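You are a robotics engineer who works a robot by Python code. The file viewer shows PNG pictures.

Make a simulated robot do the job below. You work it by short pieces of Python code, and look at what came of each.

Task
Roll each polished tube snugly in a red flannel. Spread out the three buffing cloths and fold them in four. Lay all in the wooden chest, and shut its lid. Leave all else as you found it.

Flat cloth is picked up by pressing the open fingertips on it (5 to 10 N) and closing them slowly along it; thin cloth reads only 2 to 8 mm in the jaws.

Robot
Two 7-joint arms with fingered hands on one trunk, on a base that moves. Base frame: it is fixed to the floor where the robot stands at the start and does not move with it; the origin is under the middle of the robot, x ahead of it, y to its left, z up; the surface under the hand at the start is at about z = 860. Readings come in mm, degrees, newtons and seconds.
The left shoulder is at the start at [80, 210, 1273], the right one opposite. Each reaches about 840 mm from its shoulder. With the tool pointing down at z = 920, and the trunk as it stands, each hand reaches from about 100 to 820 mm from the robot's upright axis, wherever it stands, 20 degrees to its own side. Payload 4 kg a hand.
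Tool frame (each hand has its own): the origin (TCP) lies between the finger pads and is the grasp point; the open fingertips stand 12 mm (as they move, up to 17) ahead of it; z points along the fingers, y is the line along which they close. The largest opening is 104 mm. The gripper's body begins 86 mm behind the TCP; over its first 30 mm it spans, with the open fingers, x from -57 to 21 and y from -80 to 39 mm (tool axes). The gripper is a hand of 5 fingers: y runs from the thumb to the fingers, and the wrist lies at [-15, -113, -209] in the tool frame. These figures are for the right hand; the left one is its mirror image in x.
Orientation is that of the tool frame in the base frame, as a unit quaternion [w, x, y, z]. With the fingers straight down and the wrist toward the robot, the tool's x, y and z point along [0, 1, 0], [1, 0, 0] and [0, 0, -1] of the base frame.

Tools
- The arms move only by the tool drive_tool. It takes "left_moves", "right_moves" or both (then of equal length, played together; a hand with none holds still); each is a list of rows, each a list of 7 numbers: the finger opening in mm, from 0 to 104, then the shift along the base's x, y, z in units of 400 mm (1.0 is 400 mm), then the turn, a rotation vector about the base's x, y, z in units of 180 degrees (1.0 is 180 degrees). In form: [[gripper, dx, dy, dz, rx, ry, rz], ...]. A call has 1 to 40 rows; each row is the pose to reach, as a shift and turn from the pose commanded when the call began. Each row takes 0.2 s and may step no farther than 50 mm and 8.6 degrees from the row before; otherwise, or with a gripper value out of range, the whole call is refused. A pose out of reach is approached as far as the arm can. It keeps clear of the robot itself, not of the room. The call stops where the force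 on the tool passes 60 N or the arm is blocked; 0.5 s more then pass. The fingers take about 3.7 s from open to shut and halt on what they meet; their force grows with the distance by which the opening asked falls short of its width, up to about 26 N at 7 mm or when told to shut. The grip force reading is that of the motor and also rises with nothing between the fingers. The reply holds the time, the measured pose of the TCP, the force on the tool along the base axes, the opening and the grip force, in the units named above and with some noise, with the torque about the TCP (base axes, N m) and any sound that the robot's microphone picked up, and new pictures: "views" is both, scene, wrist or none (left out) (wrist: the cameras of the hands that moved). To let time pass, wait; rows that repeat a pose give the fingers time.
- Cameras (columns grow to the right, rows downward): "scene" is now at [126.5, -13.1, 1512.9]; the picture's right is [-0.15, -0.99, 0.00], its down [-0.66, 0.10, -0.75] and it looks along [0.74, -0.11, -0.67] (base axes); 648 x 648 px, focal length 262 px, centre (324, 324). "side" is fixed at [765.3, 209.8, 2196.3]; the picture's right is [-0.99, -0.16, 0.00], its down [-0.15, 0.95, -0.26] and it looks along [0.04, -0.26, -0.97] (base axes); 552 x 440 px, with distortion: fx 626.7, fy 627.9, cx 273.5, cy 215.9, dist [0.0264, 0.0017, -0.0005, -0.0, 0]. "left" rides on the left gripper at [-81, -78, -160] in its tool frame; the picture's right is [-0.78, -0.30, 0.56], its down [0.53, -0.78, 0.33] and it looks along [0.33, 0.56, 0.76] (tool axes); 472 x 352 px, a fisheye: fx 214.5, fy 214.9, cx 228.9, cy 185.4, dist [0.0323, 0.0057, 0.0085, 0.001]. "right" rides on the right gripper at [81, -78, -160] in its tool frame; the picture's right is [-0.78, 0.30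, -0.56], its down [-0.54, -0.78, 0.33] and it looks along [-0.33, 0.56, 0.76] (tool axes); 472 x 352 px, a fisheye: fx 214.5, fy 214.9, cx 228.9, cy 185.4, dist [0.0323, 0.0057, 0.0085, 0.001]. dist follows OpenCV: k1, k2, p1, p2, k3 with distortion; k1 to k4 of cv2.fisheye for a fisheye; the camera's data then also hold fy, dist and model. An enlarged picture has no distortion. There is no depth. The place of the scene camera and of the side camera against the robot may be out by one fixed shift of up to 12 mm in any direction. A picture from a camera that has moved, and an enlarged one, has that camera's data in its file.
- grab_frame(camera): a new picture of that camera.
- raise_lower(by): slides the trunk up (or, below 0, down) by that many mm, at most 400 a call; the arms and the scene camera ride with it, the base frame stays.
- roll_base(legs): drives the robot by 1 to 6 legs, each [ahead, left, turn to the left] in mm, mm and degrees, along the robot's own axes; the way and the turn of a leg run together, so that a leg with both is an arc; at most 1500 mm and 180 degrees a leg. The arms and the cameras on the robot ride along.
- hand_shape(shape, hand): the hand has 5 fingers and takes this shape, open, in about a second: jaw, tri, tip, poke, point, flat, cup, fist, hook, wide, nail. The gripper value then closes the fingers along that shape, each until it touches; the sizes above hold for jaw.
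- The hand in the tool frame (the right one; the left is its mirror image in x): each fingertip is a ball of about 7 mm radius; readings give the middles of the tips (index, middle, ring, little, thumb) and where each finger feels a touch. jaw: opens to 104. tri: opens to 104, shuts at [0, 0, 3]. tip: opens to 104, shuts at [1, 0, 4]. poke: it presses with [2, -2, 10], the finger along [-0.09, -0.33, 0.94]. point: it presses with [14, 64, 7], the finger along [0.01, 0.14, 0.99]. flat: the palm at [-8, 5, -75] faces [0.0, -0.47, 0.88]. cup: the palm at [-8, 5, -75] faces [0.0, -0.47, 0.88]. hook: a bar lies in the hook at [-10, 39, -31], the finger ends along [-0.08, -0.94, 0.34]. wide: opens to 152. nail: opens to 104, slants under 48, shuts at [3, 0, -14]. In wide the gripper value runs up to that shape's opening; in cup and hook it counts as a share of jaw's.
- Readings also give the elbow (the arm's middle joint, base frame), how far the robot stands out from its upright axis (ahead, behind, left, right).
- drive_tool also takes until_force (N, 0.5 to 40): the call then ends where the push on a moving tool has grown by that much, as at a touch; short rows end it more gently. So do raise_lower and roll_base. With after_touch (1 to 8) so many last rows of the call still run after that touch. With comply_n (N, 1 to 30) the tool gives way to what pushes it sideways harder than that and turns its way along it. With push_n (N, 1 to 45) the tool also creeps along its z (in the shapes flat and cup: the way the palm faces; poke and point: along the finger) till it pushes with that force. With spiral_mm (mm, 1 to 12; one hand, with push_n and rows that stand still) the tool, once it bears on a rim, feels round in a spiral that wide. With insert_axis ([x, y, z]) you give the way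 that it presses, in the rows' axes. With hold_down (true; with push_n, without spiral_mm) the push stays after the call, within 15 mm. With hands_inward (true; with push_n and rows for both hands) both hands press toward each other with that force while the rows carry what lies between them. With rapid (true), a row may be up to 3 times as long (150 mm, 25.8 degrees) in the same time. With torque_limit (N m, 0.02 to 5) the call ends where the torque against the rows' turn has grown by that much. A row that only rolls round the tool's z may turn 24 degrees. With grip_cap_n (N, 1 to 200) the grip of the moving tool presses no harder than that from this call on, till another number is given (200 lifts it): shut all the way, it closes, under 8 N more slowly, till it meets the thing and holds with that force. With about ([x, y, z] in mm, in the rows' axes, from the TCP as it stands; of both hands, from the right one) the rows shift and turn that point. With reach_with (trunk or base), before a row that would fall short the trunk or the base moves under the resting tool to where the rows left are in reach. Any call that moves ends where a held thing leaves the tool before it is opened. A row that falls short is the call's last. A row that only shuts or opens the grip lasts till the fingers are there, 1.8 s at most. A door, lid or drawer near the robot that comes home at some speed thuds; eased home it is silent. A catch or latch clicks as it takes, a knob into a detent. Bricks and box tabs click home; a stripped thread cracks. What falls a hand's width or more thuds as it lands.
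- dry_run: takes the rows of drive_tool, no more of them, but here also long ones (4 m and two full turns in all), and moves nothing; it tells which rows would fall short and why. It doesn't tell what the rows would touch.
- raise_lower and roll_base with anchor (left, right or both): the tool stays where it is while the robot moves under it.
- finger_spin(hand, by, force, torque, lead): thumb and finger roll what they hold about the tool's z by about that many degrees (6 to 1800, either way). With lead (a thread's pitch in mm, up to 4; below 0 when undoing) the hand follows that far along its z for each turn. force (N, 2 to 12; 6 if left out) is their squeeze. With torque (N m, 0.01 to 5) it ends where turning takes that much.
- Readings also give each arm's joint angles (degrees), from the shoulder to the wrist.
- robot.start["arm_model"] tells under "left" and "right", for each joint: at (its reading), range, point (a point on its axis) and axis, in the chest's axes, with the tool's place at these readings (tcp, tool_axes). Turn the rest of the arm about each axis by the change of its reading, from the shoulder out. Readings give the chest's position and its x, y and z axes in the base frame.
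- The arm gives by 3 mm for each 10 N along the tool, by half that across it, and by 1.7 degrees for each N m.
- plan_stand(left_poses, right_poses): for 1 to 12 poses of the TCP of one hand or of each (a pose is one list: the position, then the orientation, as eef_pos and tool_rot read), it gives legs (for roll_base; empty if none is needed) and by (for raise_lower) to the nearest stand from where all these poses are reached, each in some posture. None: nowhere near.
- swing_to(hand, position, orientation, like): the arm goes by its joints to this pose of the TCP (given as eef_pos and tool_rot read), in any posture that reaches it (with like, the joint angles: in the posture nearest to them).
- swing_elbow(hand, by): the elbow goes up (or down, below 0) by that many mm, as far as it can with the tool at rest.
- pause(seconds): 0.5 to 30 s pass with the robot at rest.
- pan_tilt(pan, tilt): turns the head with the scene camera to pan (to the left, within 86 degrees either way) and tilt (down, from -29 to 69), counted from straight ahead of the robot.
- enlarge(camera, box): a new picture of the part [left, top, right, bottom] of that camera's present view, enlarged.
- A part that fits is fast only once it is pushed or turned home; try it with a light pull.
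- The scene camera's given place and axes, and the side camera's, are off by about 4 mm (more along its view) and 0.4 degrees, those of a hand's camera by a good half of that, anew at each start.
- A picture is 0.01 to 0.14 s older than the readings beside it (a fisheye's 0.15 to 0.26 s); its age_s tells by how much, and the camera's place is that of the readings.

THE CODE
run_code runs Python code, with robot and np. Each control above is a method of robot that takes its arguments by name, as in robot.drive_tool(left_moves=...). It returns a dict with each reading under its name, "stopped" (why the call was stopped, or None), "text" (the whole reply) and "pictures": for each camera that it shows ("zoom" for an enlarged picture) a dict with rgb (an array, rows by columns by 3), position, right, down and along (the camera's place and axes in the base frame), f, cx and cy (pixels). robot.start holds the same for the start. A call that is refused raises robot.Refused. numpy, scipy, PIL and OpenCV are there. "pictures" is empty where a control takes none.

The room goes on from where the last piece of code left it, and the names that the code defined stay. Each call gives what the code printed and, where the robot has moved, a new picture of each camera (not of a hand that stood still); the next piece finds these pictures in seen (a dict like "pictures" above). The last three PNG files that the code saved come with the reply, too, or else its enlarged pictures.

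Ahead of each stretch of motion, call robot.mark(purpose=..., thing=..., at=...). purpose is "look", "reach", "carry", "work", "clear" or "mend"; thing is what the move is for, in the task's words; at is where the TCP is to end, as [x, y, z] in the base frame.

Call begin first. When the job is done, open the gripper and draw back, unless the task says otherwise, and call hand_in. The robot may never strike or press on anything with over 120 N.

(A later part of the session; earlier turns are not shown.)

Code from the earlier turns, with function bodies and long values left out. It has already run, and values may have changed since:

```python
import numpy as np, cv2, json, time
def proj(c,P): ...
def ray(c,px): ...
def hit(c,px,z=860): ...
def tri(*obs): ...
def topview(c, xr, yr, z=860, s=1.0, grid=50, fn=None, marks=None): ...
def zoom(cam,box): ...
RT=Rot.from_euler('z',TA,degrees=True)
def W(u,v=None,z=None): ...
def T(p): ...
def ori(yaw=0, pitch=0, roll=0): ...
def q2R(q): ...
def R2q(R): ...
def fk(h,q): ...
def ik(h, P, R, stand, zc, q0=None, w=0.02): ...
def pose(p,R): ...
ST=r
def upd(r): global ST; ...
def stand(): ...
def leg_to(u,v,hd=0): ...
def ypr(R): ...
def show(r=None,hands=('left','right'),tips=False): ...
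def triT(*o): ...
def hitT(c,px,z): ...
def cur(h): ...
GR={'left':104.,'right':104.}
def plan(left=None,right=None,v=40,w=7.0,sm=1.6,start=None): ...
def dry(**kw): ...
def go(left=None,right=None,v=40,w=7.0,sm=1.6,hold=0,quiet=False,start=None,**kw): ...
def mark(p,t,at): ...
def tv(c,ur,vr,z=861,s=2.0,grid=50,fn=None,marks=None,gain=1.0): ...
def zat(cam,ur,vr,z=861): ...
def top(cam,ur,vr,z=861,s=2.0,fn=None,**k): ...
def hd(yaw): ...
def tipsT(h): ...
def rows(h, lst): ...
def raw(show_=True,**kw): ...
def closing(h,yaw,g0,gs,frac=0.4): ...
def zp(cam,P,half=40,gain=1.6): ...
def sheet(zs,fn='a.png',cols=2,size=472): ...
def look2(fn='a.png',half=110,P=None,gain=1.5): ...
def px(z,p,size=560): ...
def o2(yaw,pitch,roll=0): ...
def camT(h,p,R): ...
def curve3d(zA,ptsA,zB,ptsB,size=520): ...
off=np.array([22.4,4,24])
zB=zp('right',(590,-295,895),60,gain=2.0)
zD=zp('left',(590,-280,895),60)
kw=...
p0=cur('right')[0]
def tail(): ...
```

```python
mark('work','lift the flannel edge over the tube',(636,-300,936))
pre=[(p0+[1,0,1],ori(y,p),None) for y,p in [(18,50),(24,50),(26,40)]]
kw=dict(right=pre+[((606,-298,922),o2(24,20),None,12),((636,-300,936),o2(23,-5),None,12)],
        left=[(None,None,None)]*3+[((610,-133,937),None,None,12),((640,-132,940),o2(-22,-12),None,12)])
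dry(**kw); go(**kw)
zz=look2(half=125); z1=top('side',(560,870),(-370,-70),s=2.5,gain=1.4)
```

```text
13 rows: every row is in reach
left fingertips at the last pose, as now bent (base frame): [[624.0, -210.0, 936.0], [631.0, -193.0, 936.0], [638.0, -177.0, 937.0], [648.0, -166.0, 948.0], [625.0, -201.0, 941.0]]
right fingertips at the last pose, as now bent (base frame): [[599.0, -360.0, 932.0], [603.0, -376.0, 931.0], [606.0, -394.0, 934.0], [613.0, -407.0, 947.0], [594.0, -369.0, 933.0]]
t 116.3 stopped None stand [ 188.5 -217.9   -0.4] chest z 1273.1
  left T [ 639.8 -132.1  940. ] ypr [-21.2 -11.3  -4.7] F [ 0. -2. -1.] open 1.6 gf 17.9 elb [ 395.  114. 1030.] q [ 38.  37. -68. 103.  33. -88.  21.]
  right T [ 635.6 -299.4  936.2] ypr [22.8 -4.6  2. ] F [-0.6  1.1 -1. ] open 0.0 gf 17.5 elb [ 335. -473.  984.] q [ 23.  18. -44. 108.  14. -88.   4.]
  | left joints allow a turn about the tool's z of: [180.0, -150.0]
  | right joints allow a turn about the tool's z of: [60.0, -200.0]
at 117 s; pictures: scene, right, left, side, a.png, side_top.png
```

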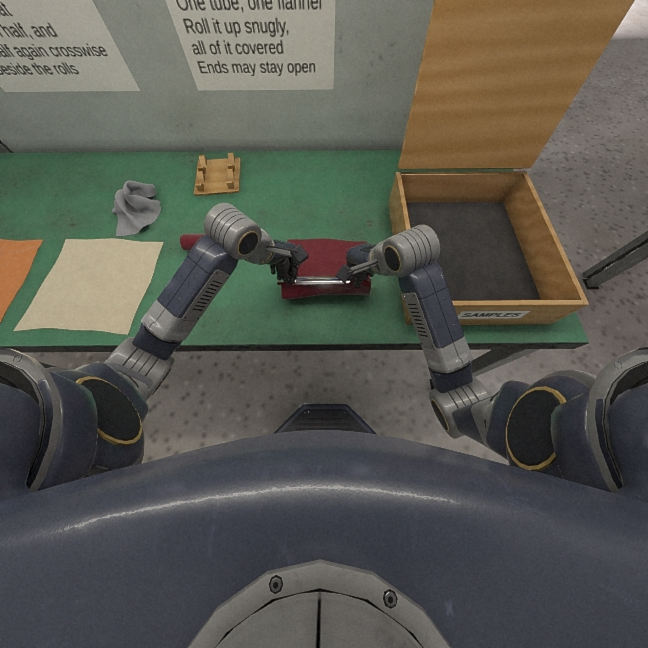

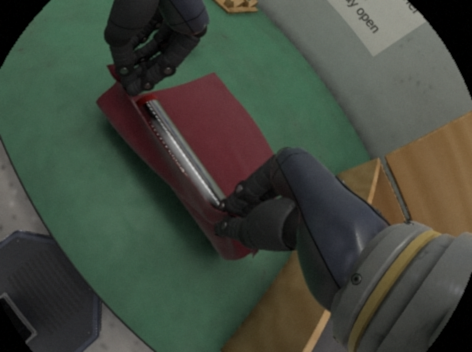

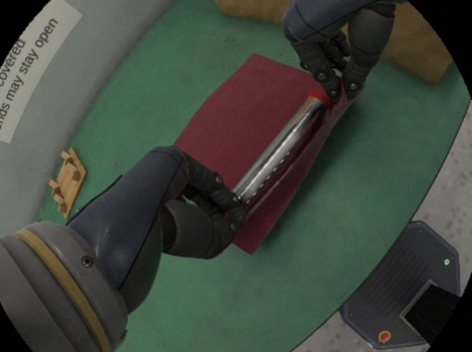

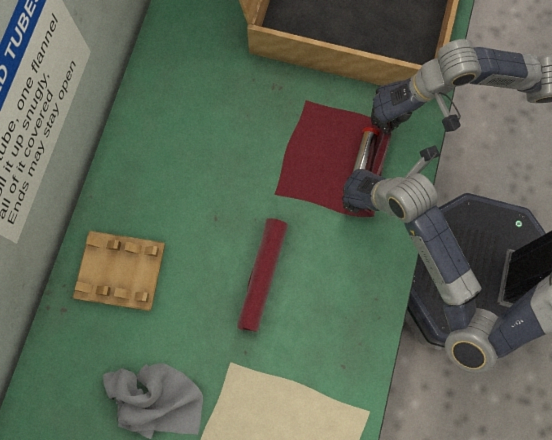

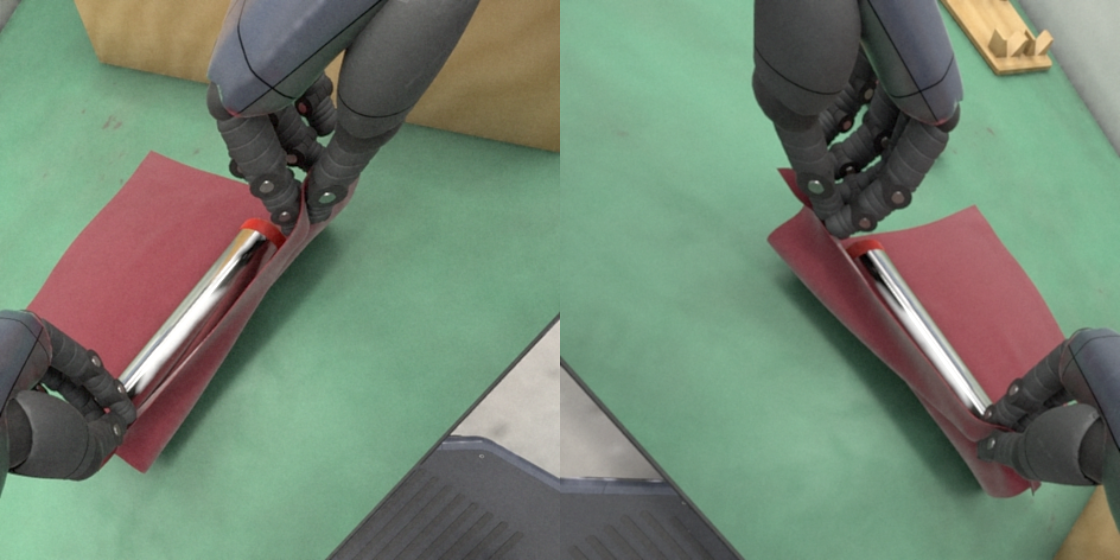

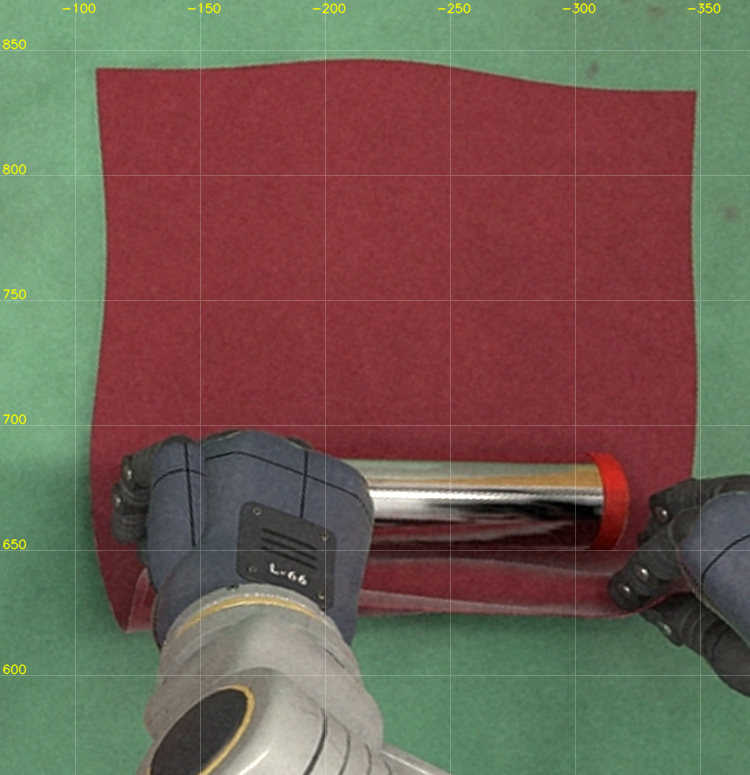

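```python
mark('work','carry the flannel edge over the tube',(705,-302,889))
kw=dict(left=[((685,-132,938),o2(-22,-30),None,12),((722,-131,915),o2(-22,-45),None,12),((708,-131,890),None,None,8)],
        right=[((680,-301,934),o2(22,-28),None,12),((716,-302,910),o2(22,-45),None,12),((704,-302,888),None,None,8)])
dry(**kw); go(**kw)
zz=look2(half=110,P=(690,-217,890)); z1=top('side',(600,870),(-370,-70),s=2.5,gain=1.4)
```

```text
13 rows: every row is in reach
left fingertips at the last pose, as now bent (base frame): [[689.0, -216.0, 885.0], [696.0, -199.0, 883.0], [702.0, -183.0, 881.0], [717.0, -173.0, 884.0], [693.0, -208.0, 889.0]]
right fingertips at the last pose, as now bent (base frame): [[665.0, -369.0, 884.0], [667.0, -385.0, 879.0], [670.0, -404.0, 881.0], [683.0, -418.0, 885.0], [662.0, -378.0, 887.0]]
t 119.6 stopped None stand [ 188.5 -217.9   -0.4] chest z 1273.1
  left T [ 708.7 -131.4  890.5] ypr [-16.  -42.7 -15.6] F [ 0.3 -5.  -0.6] open 1.6 gf 18.3 elb [ 509.   52. 1105.] q [ 11.  58. -53.  43.  59. -92.   6.]
  right T [ 705.3 -301.6  888.2] ypr [ 15.6 -43.   15.5] F [-0.6 -0.2  0.2] open 0.0 gf 18.5 elb [ 496. -456. 1081.] q [  4.  54. -32.  43.  41. -97.   2.]
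  | left joints allow a turn about the tool's z of: [40.0, -70.0]
  | right joints allow a turn about the tool's z of: [70.0, -40.0]
at 120 s; pictures: scene, right, left, side, a.png, side_top.png
```

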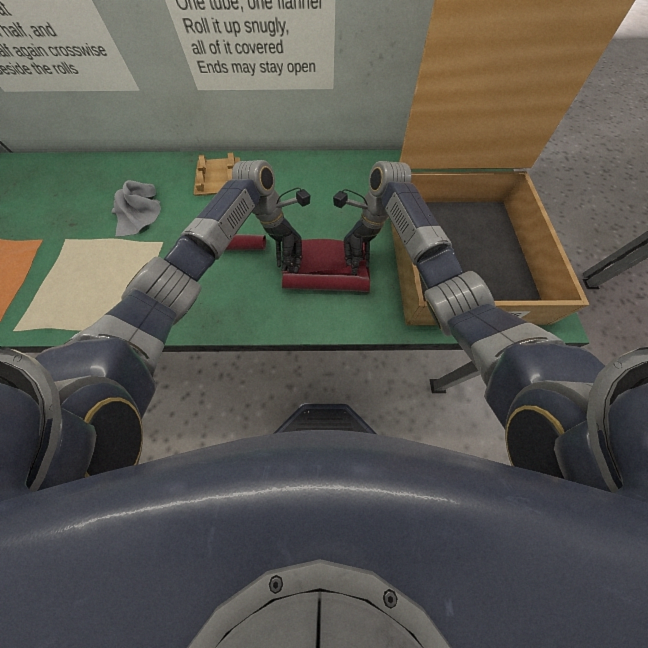

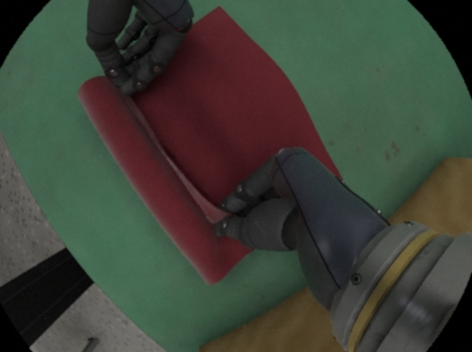

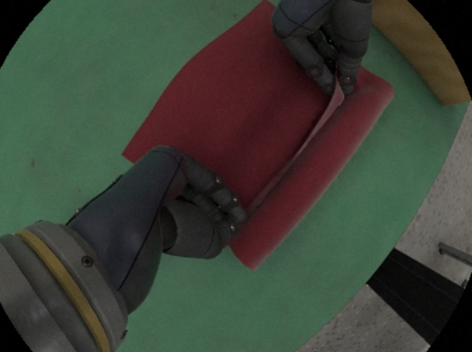

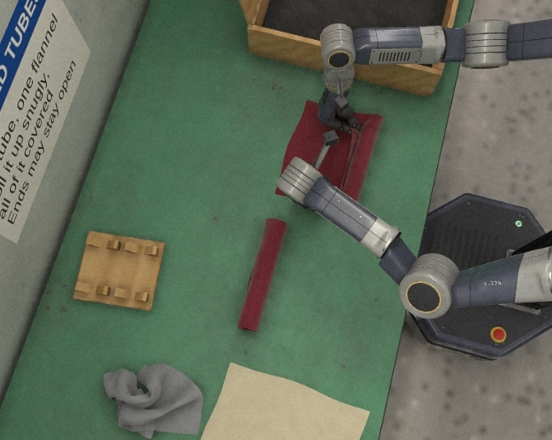

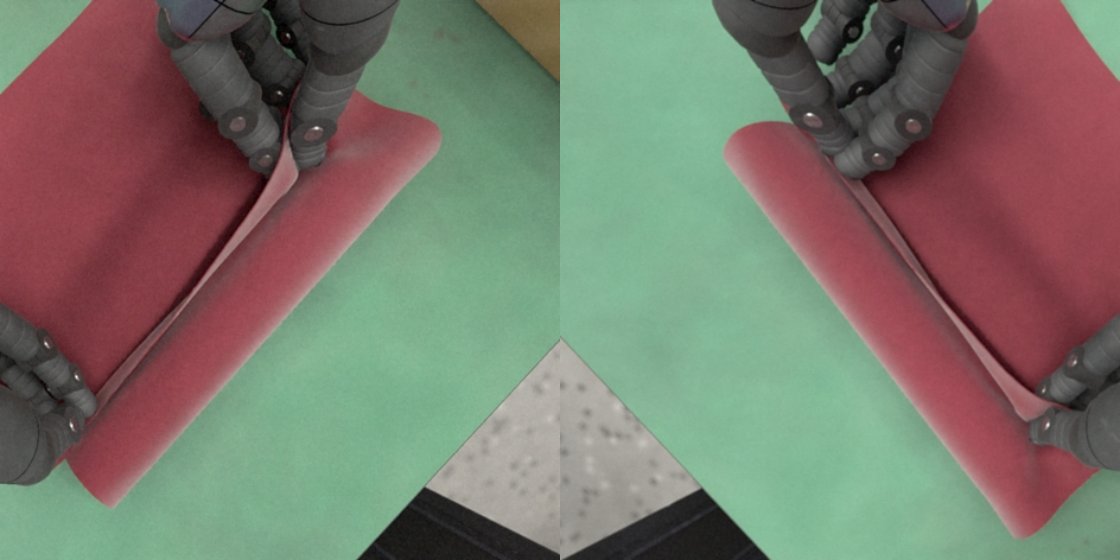

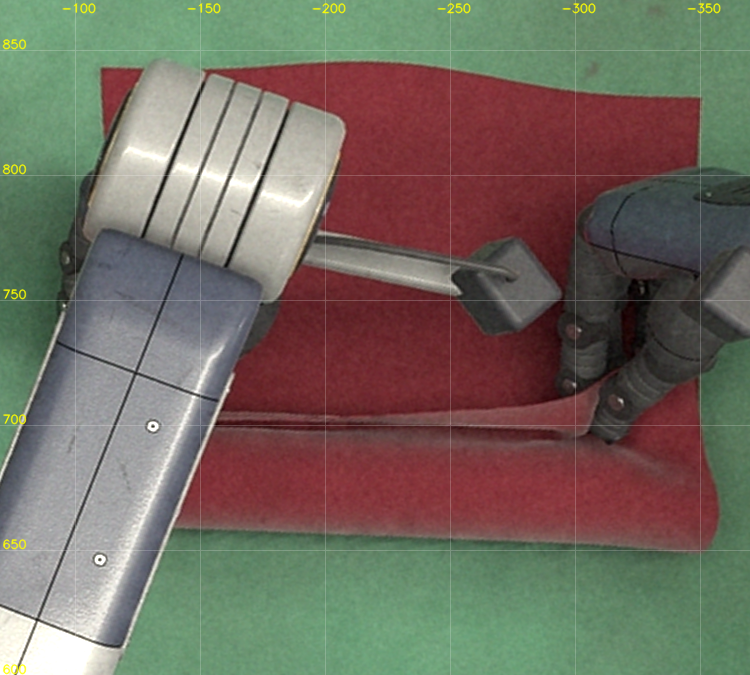

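```python
mark('clear','second red flannel',(720,-302,945))
go(left=[((716,-131,899),None,20,5),((728,-125,940),o2(-22,-35),30,15)],right=[((712,-302,897),None,20,5),((724,-302,940),o2(22,-35),30,15)],quiet=True)
mark('reach','tube in the second red flannel, to roll it',(612,-212,880))
kw=dict(left=[((715,-70,965),o2(-23,-28),None),((700,0,965),o2(-24,-20),None)],right=[((670,-260,965),ori(10,-5),70),((612,-212,945),ori(-2,28.5),104)])
dry(**kw); go(**kw)
upd(robot.hand_shape(shape='flat',hand='right')); GR['right']=104
z1=top('side',(600,870),(-370,-70),s=2.5,gain=1.4,z=884); sheet([zp('left',(690,-150,880),50),zp('right',(690,-200,880),90)],size=520)
```

```text
14 rows: every row is in reach
left fingertips at the last pose, as now bent (base frame): [[709.0, -93.0, 955.0], [717.0, -78.0, 953.0], [727.0, -64.0, 954.0], [739.0, -53.0, 963.0], [676.0, -65.0, 969.0]]
right fingertips at the last pose, as now bent (base frame): [[607.0, -275.0, 953.0], [605.0, -292.0, 953.0], [601.0, -307.0, 957.0], [595.0, -323.0, 968.0], [567.0, -275.0, 932.0]]
t 125.4 stopped None stand [ 188.5 -217.9   -0.4] chest z 1273.1
  left T [700.3   0.  964.2] ypr [-22.4 -18.3  -8.3] F [ 1.4 -2.7 -2.3] open 28.6 gf 0.0 elb [ 420.  156. 1074.] q [ 43.  50. -55.  83.  52. -93.  -2.]
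  right T [ 612.2 -211.3  945.7] ypr [-2.  28.7 -0.1] F [ 0.  -0.2 -0.8] open 103.8 gf 0.0 elb [ 233. -442.  975.] q [  9.  -4. -62. 108. -57. -66.  58.]
  | left joints allow a turn about the tool's z of: [90.0, -150.0]
  | right joints allow a turn about the tool's z of: [170.0, -300.0]
at 126 s; pictures: scene, right, left, side, side_top.png, a.png
```

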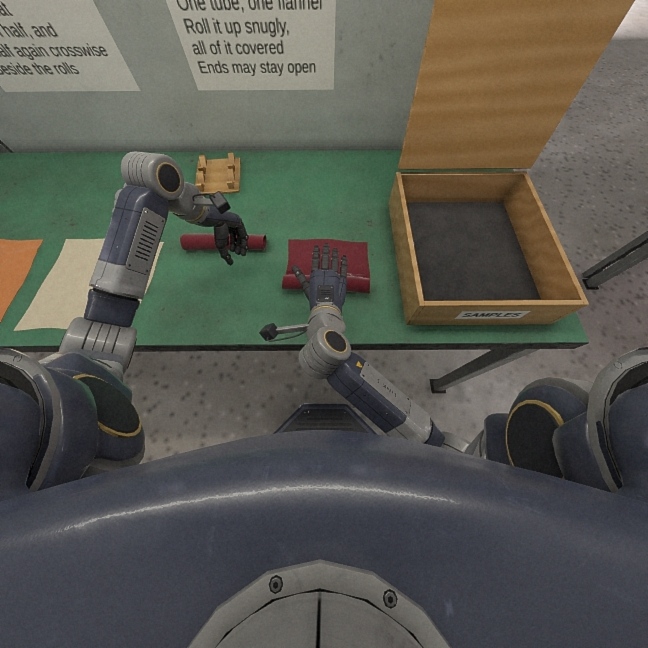

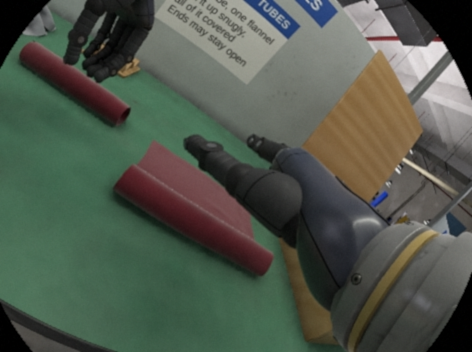

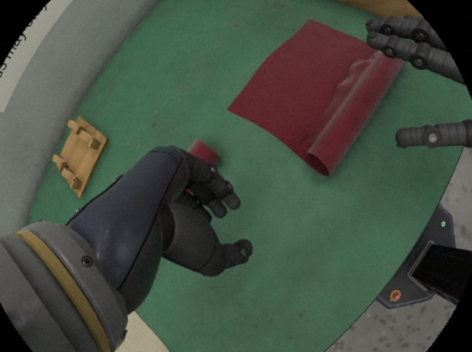

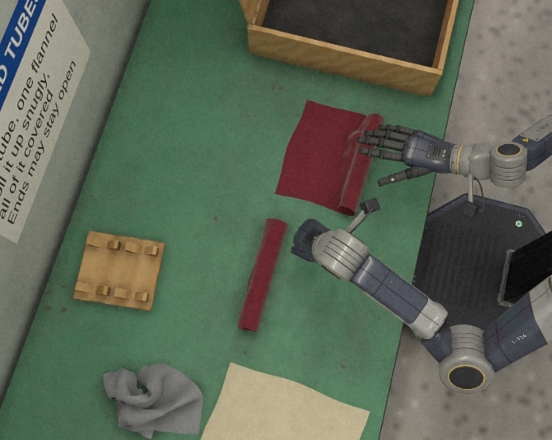

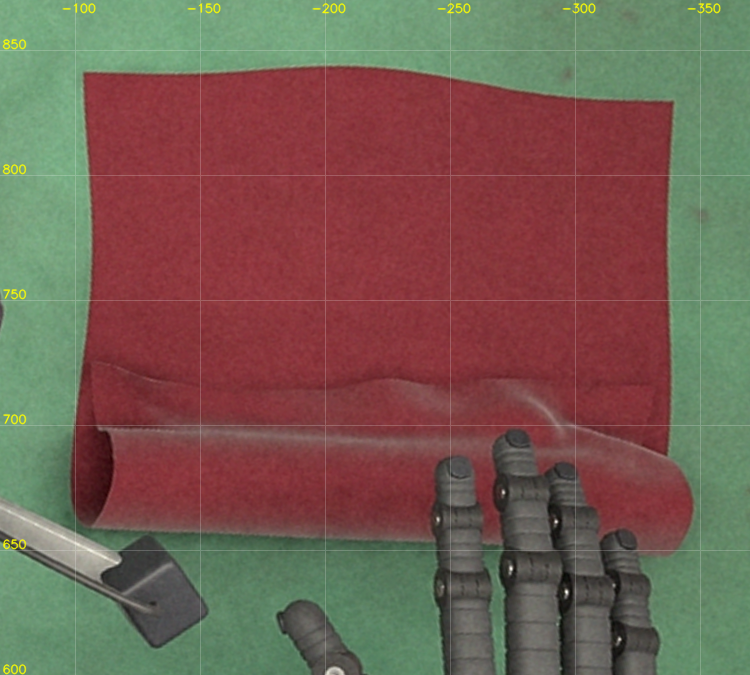

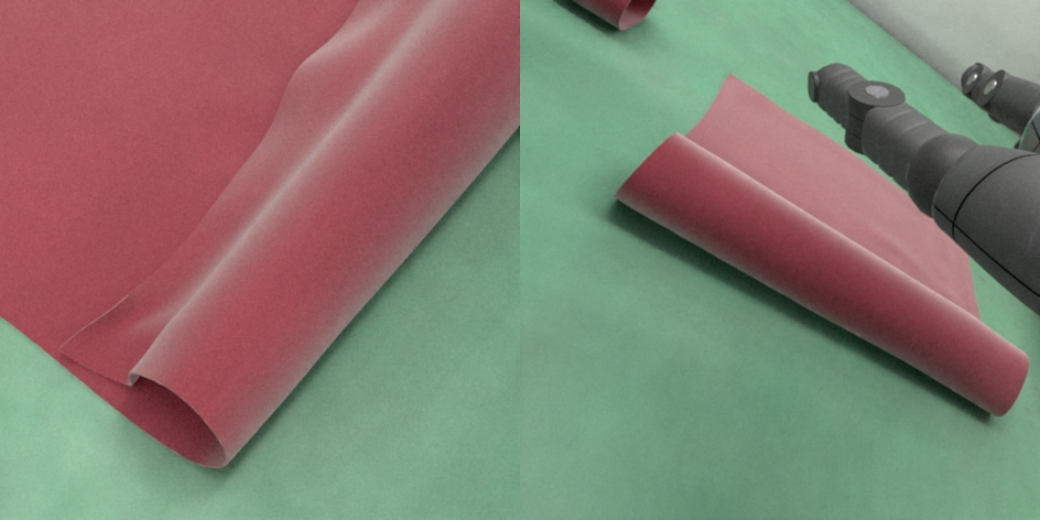

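```python
mark('work','roll the tube in the second red flannel',(683,-214,838))
go(right=[((613,-211,875),None,None,25),((613,-211,851),None,None,12)],quiet=True)
e=hd(-2)
raw(right_moves=rows('right',[(104,(0,0,0))]*3+[(104,e*d) for d in (4,10,18,26,34,42,50,58,64,68)]),push_n=6)
z1=top('side',(600,870),(-370,-70),s=2.5,gain=1.4,z=870); sheet([zp('left',(720,-130,875),40),zp('side',(720,-300,880),35)],size=520)
```

```text
t 131.1 stopped None stand [ 188.5 -217.9   -0.4] chest z 1273.6
  right T [ 681.1 -212.3  836.5] ypr [-1.7 29.3  0.3] F [-2.1  0.4  7.4] open 0.0 gf 0.0 elb [ 280. -449.  974.] q [ 10.   5. -59.  82. -60. -51.  78.]
  | right_touch: [-, -, -, -, [39.1, 51.9, -43.8]]
  | right joints allow a turn about the tool's z of: [120.0, -20.0]
at 131 s; pictures: scene, right, side, side_top.png, a.png
```

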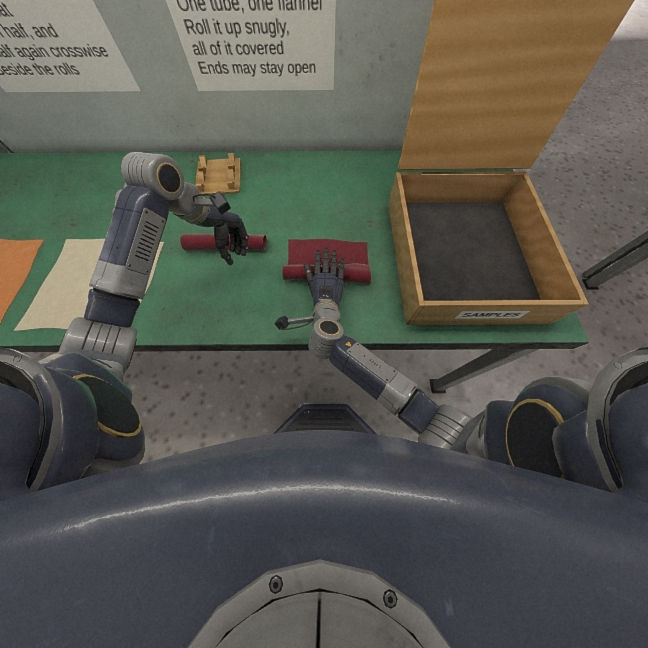

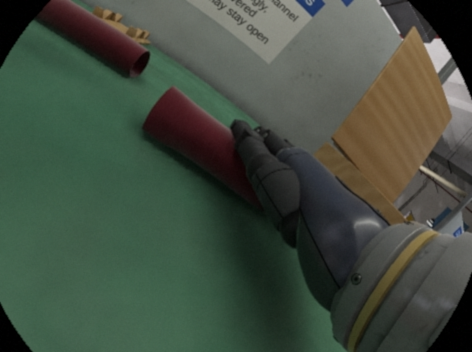

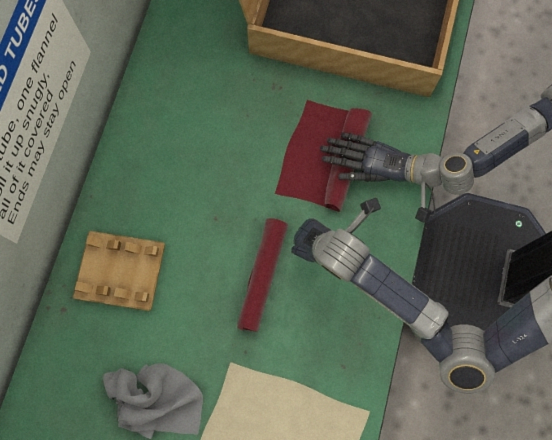

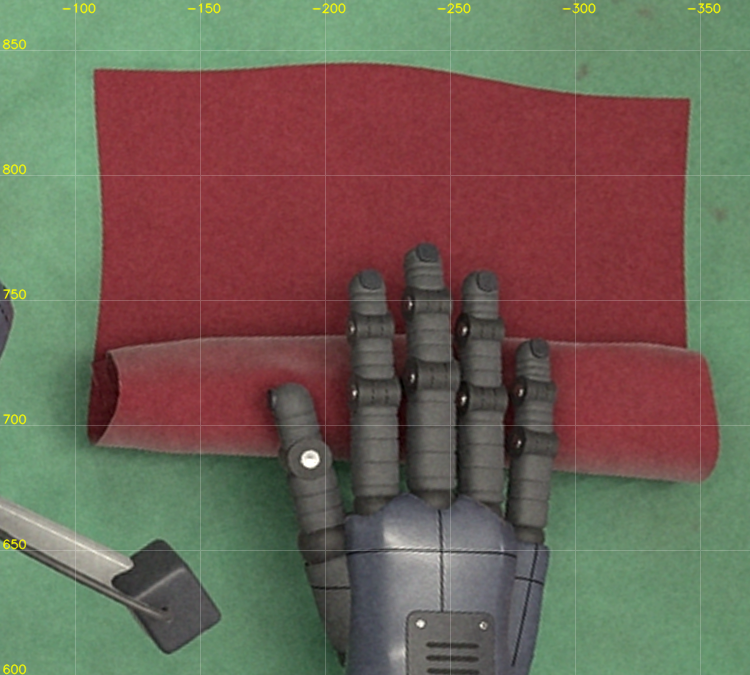

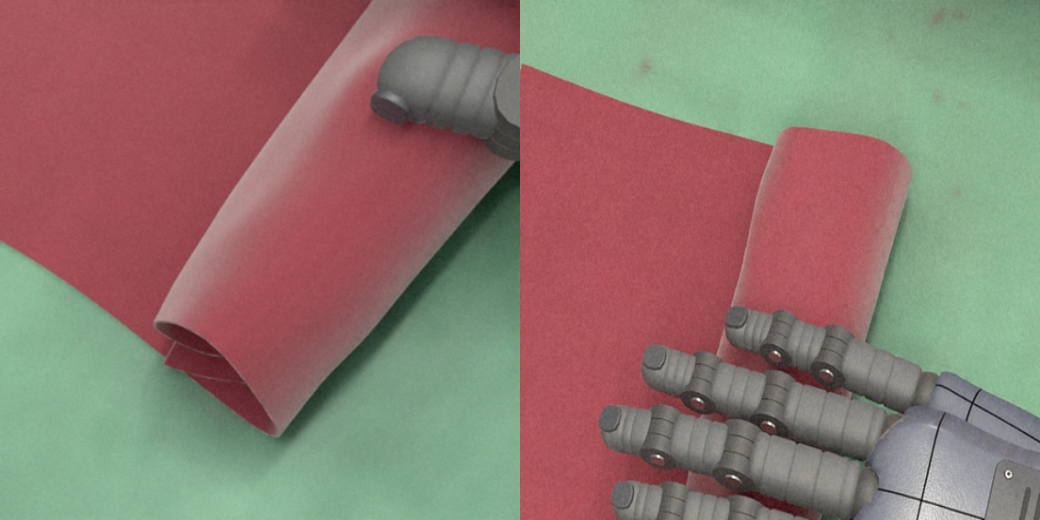

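```python
mark('work','roll the tube in the second red flannel',(855,-218,840))
raw(right_moves=rows('right',[(104,e*d) for d in [4,11,20]+list(range(30,170,10))+[168,173,175]]),push_n=6)
z1=top('side',(700,900),(-370,-70),s=2.5,gain=1.4,z=884,grid=20); sheet([zp('left',(790,-130,875),40),zp('right',(790,-150,885),110)],size=520)
```

```text
t 135.6 stopped None stand [ 188.5 -217.9   -0.4] chest z 1273.5
  right T [ 857.3 -220.2  840.7] ypr [-2.  28.1  0.1] F [-0.7  0.1  4.9] open 96.0 gf 0.1 elb [ 440. -430. 1028.] q [ -5.  38. -50.  48. -39. -42.  83.]
  | right joints allow a turn about the tool's z of: [60.0, -60.0]
at 136 s; pictures: scene, right, side, side_top.png, a.png
```

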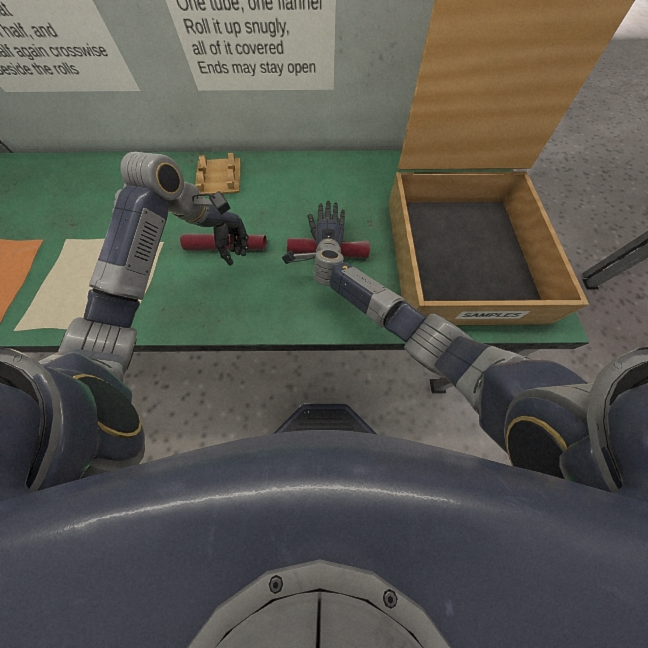

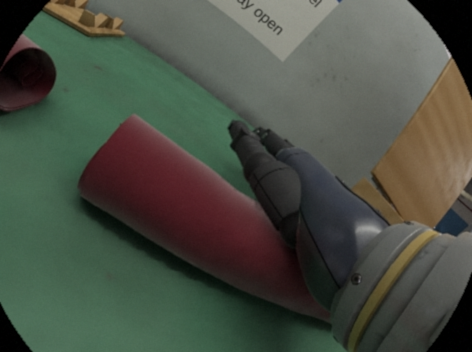

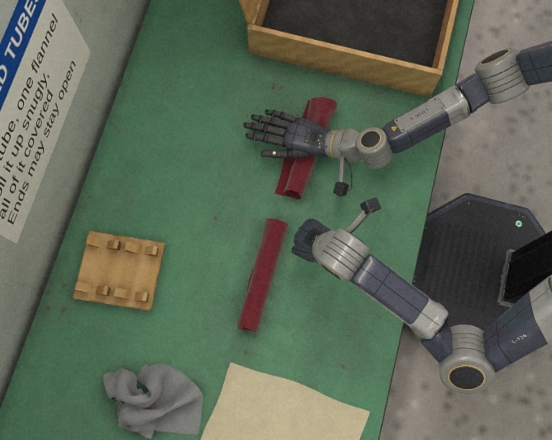

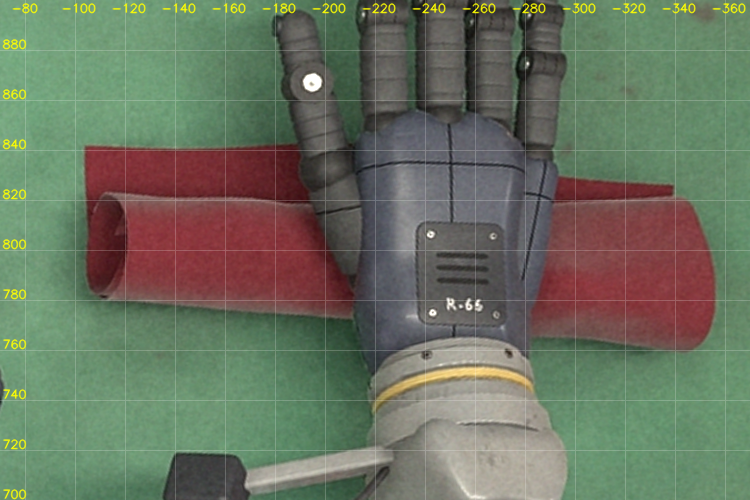

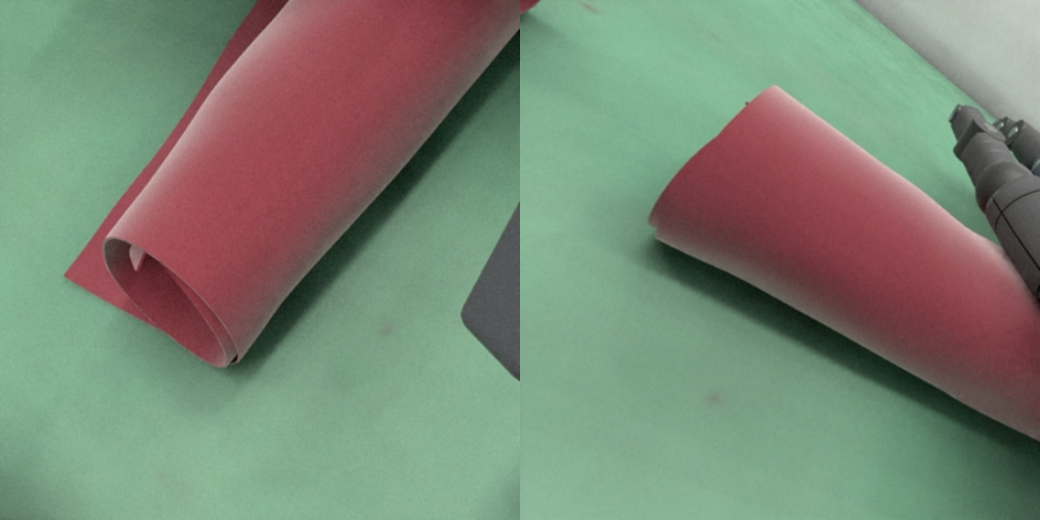

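```python
raw(right_moves=rows('right',[(104,e*d) for d in (4,11,19,27,34,39,42)]),push_n=6)
mark('clear','second roll',(700,-250,960))
go(right=[((899,-221,862),None,None,10),((850,-230,915),ori(3,24),None),((700,-280,960),ori(15,8),None)])
z1=top('side',(740,900),(-380,220),s=2,gain=1.4,z=884,grid=20); sheet([zp('left',(815,-130,875),40),zp('right',(815,-220,885),100),zp('scene',(815,-220,885),54)],size=520,cols=3)
```

```text
t 137.5 stopped None stand [ 188.4 -217.8   -0.4] chest z 1273.5
  right T [ 898.5 -221.2  833.9] ypr [-1.9 28.5 -0.2] F [ 0.4  0.6 -2.2] open 96.0 gf 0.1 elb [ 470. -408. 1053.] q [-10.  45. -49.  32. -41. -35.  91.]
  | right joints allow a turn about the tool's z of: [30.0, -40.0]
t 140.2 stopped None stand [ 188.5 -217.9   -0.4] chest z 1273.5
  right T [ 699.8 -279.5  960.1] ypr [15.1  8.2 -0.2] F [ 0.9 -0.8 -1. ] open 96.0 gf 0.0 elb [ 362. -490.  995.] q [ 24.  24. -53. 104.   6. -75.  20.]
  | right joints allow a turn about the tool's z of: [190.0, -200.0]
at 140 s; pictures: scene, right, side, side_top.png, a.png
```

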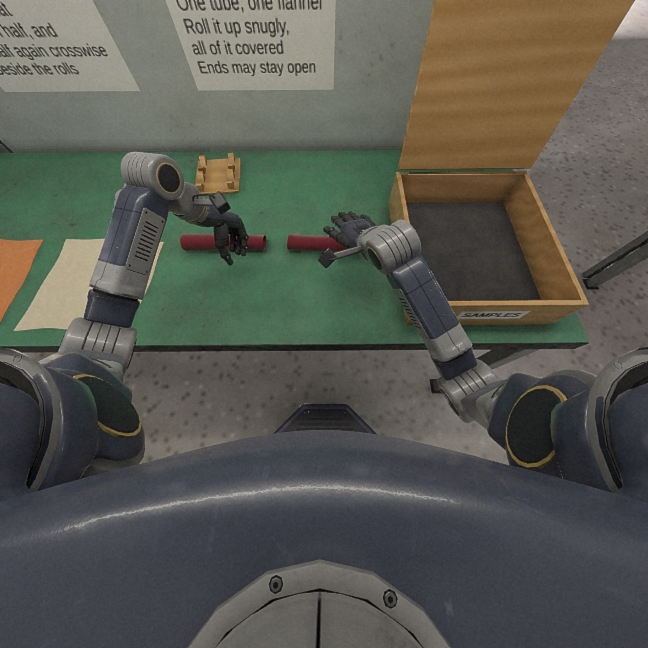

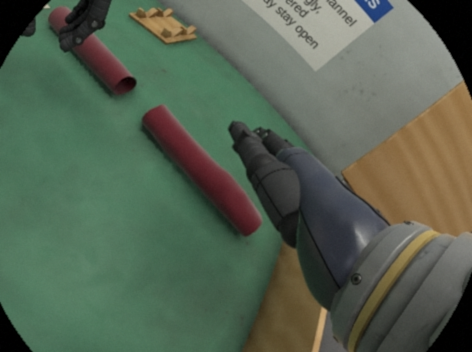

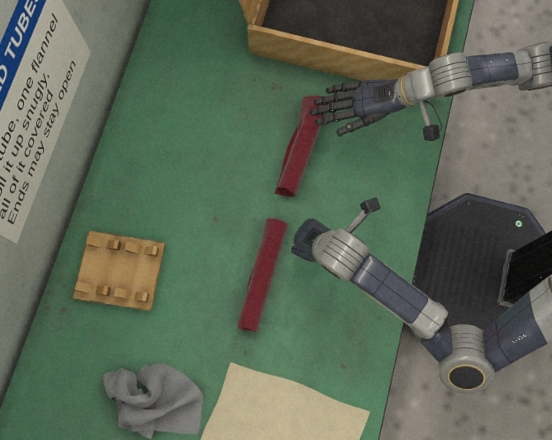

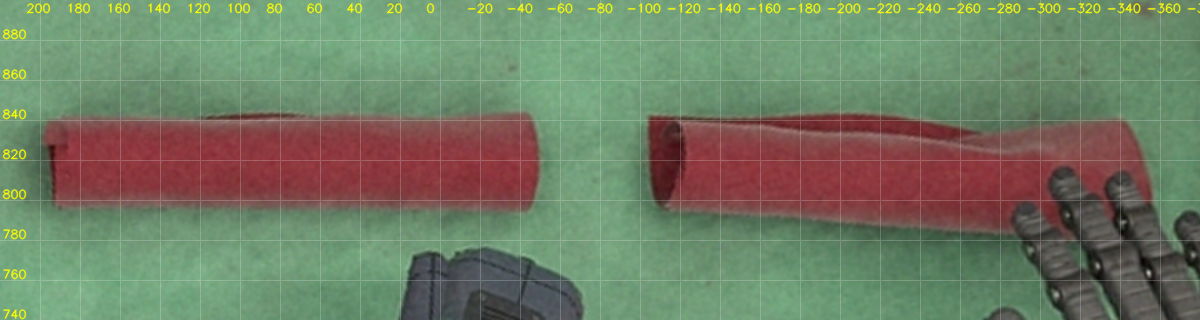

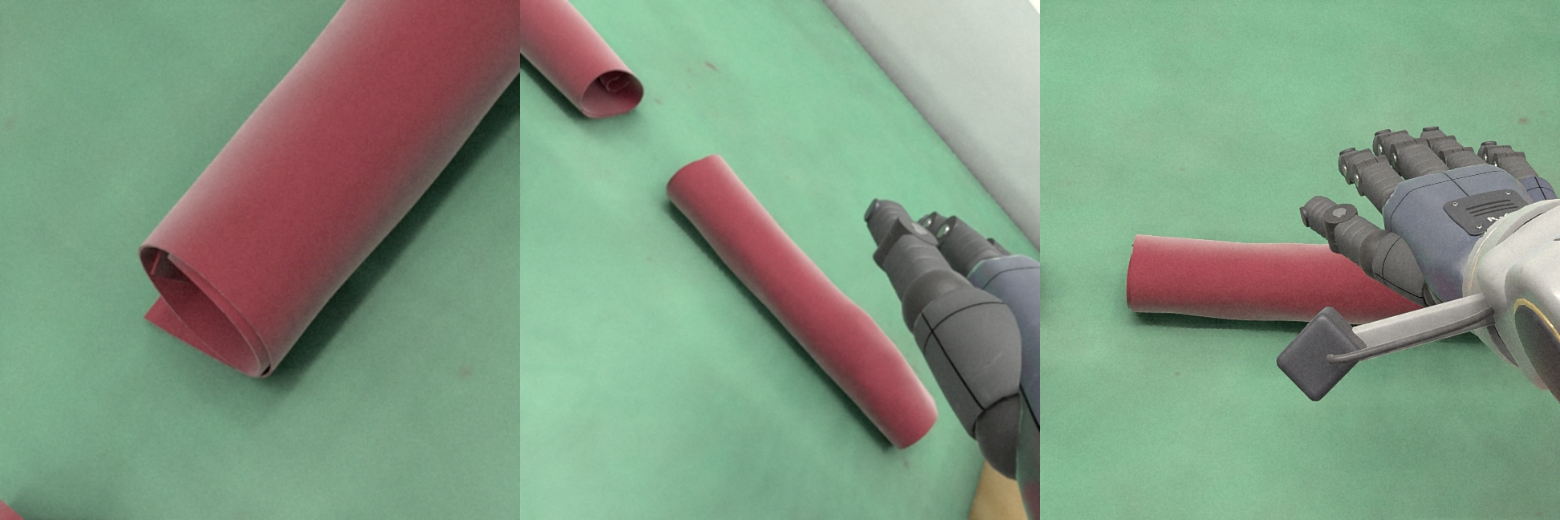

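```python
def long_rows(h,wps,shift=(0,0,0),start=None):
    p0,R0_=cur(h) if start is None else start
    return [[60.]+[float(a) for a in RT.apply(np.array(p,float)+shift-p0)/400]+[float(a) for a in (R*R0_.inv()).as_rotvec()/np.pi] for p,R in wps]
def test(seq,su,sv,dz=0,verbose=True):
    s=stand(); sh=np.array([s[0]-su,s[1]-sv,-dz])
    t=robot.dry_run(**{h+'_moves':long_rows(h,w,sh) for h,w in seq.items()})['text']
    t=' / '.join(l[:170] for l in t.split('\n') if 'fingertips' not in l)
    if verbose: print(su,sv,dz,t)
    return t
def foldseq(c,yaw,pe,ue=758):
    out={}
    for h,s in (('left',1),('right',-1)):
        v=c+s*122; y=-s*yaw
        out[h]=[((560,v,950),ori(y,20)),((537,v,848),ori(y,25)),((467,v,848),ori(y,25)),((490,v,864),ori(y,25)),((560,v,935),o2(y,10)),((624,v,965),o2(y,-5)),((700,v,930),o2(y,pe*0.7)),((ue,v,878),o2(y,pe)),((ue+10,v,930),o2(y,pe*0.6))]
    return out
for su in (90,120,150):
  for dz in (0,-60):
    for yaw,pe in ((10,-30),):
        test(foldseq(424,yaw,pe),su,424,dz)
        print('   ',ik('right',W(467,302,848),ori(yaw,25),(su,424,0),1273+dz,q0=np.array([0,-10,0,110,0,-40,0.]))[:3])
```

```text
90 424 0 left hand would fall short: row 8 (row 8: joint 4 at its end (1 is at the shoulder); short by 15.0 mm and 2.0 degrees; another posture of the arm reaches the last pose; w / right hand would fall short: row 8 (row 8: joint 4 at its end (1 is at the shoulder); short by 17.0 mm and 2.0 degrees; another posture of the arm reaches the last pose; 
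    (array([ -2., -34.,  -8., 111.,  -4., -16.,  -1.]), 0.0, array([ -12.,  205., 1035.]))
90 424 -60 left hand would fall short: row 8 (row 8: joint 4 at its end (1 is at the shoulder); short by 6.0 mm and 1.0 degrees; another posture of the arm reaches the last pose; wi / right hand would fall short: row 8 (row 8: joint 4 at its end (1 is at the shoulder); short by 8.0 mm and 1.0 degrees; another posture of the arm reaches the last pose; w
    (array([ -2., -35.,  -9., 123.,  -6., -27.,   0.]), 0.0, array([-15., 203., 977.]))
120 424 0 every row is in reach
    (array([ -1., -40.,  -9., 113.,  -4., -11.,  -2.]), 0.0, array([  -8.,  207., 1057.]))
120 424 -60 every row is in reach
    (array([ -1., -42., -10., 125.,  -7., -21.,  -0.]), 0.0, array([ -15.,  205., 1004.]))
150 424 0 every row is in reach
    (array([ -0., -47.,  -9., 115.,  -5.,  -6.,  -3.]), 0.0, array([  -1.,  209., 1082.]))
150 424 -60 every row is in reach
    (array([ -0., -50., -11., 127.,  -7., -15.,  -2.]), 0.0, array([ -12.,  208., 1036.]))
at 140 s; pictures: scene, side
```

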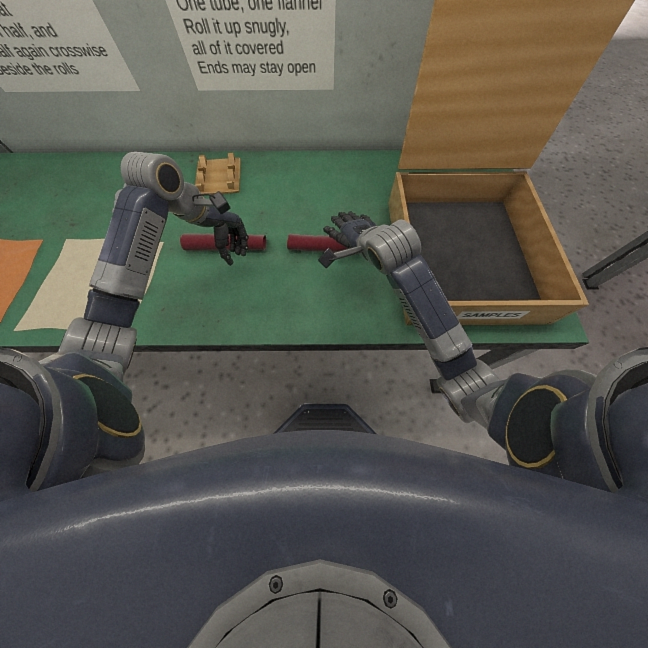

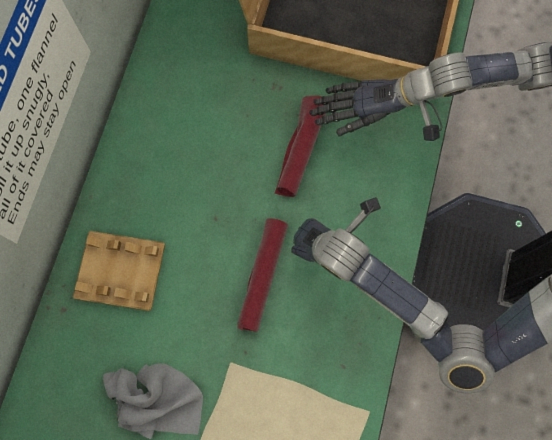

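```python
mark('reach','cream buffing cloth',(560,302,950))
upd(robot.hand_shape(shape='jaw',hand='right')); GR['right']=104
s=stand()
go(left=[((s[0]+450,s[1]+128,1010),ori(-10,18),100)],right=[((s[0]+450,s[1]-128,1010),ori(10,18),100)],quiet=True)
upd(robot.roll_base(legs=[leg_to(115,424)]))
upd(robot.raise_lower(by=-60)); show()
P3={c:robot.grab_frame(camera=c)['pictures'][c] for c in ('scene','left','right','side')}
sheet([tv(zat(c,(490,900),(220,630)),(490,900),(220,630),s=1.4) for c in ('scene','left','right','side')],size=574)
```

```text
t 149.7 stopped None stand [110.3 421.9   0.2] chest z 1214.3
  left T [562.5 554.  951.1] ypr [-9.5 18.  -0. ] F [ 0.1  0.7 -0.9] open 101.4 gf 0.1 elb [174. 641. 914.] q [ 68.   1. -79. 128.   0. -73.   1.]
  right T [565.2 297.2 950.8] ypr [10.2 17.7 -0.1] F [ 0.9 -0.7 -0.5] open 93.8 gf 0.0 elb [179. 204. 914.] q [ 39.   1. -51. 127.  -1. -73.   2.]
at 150 s; pictures: scene, right, left, side, a.png
```

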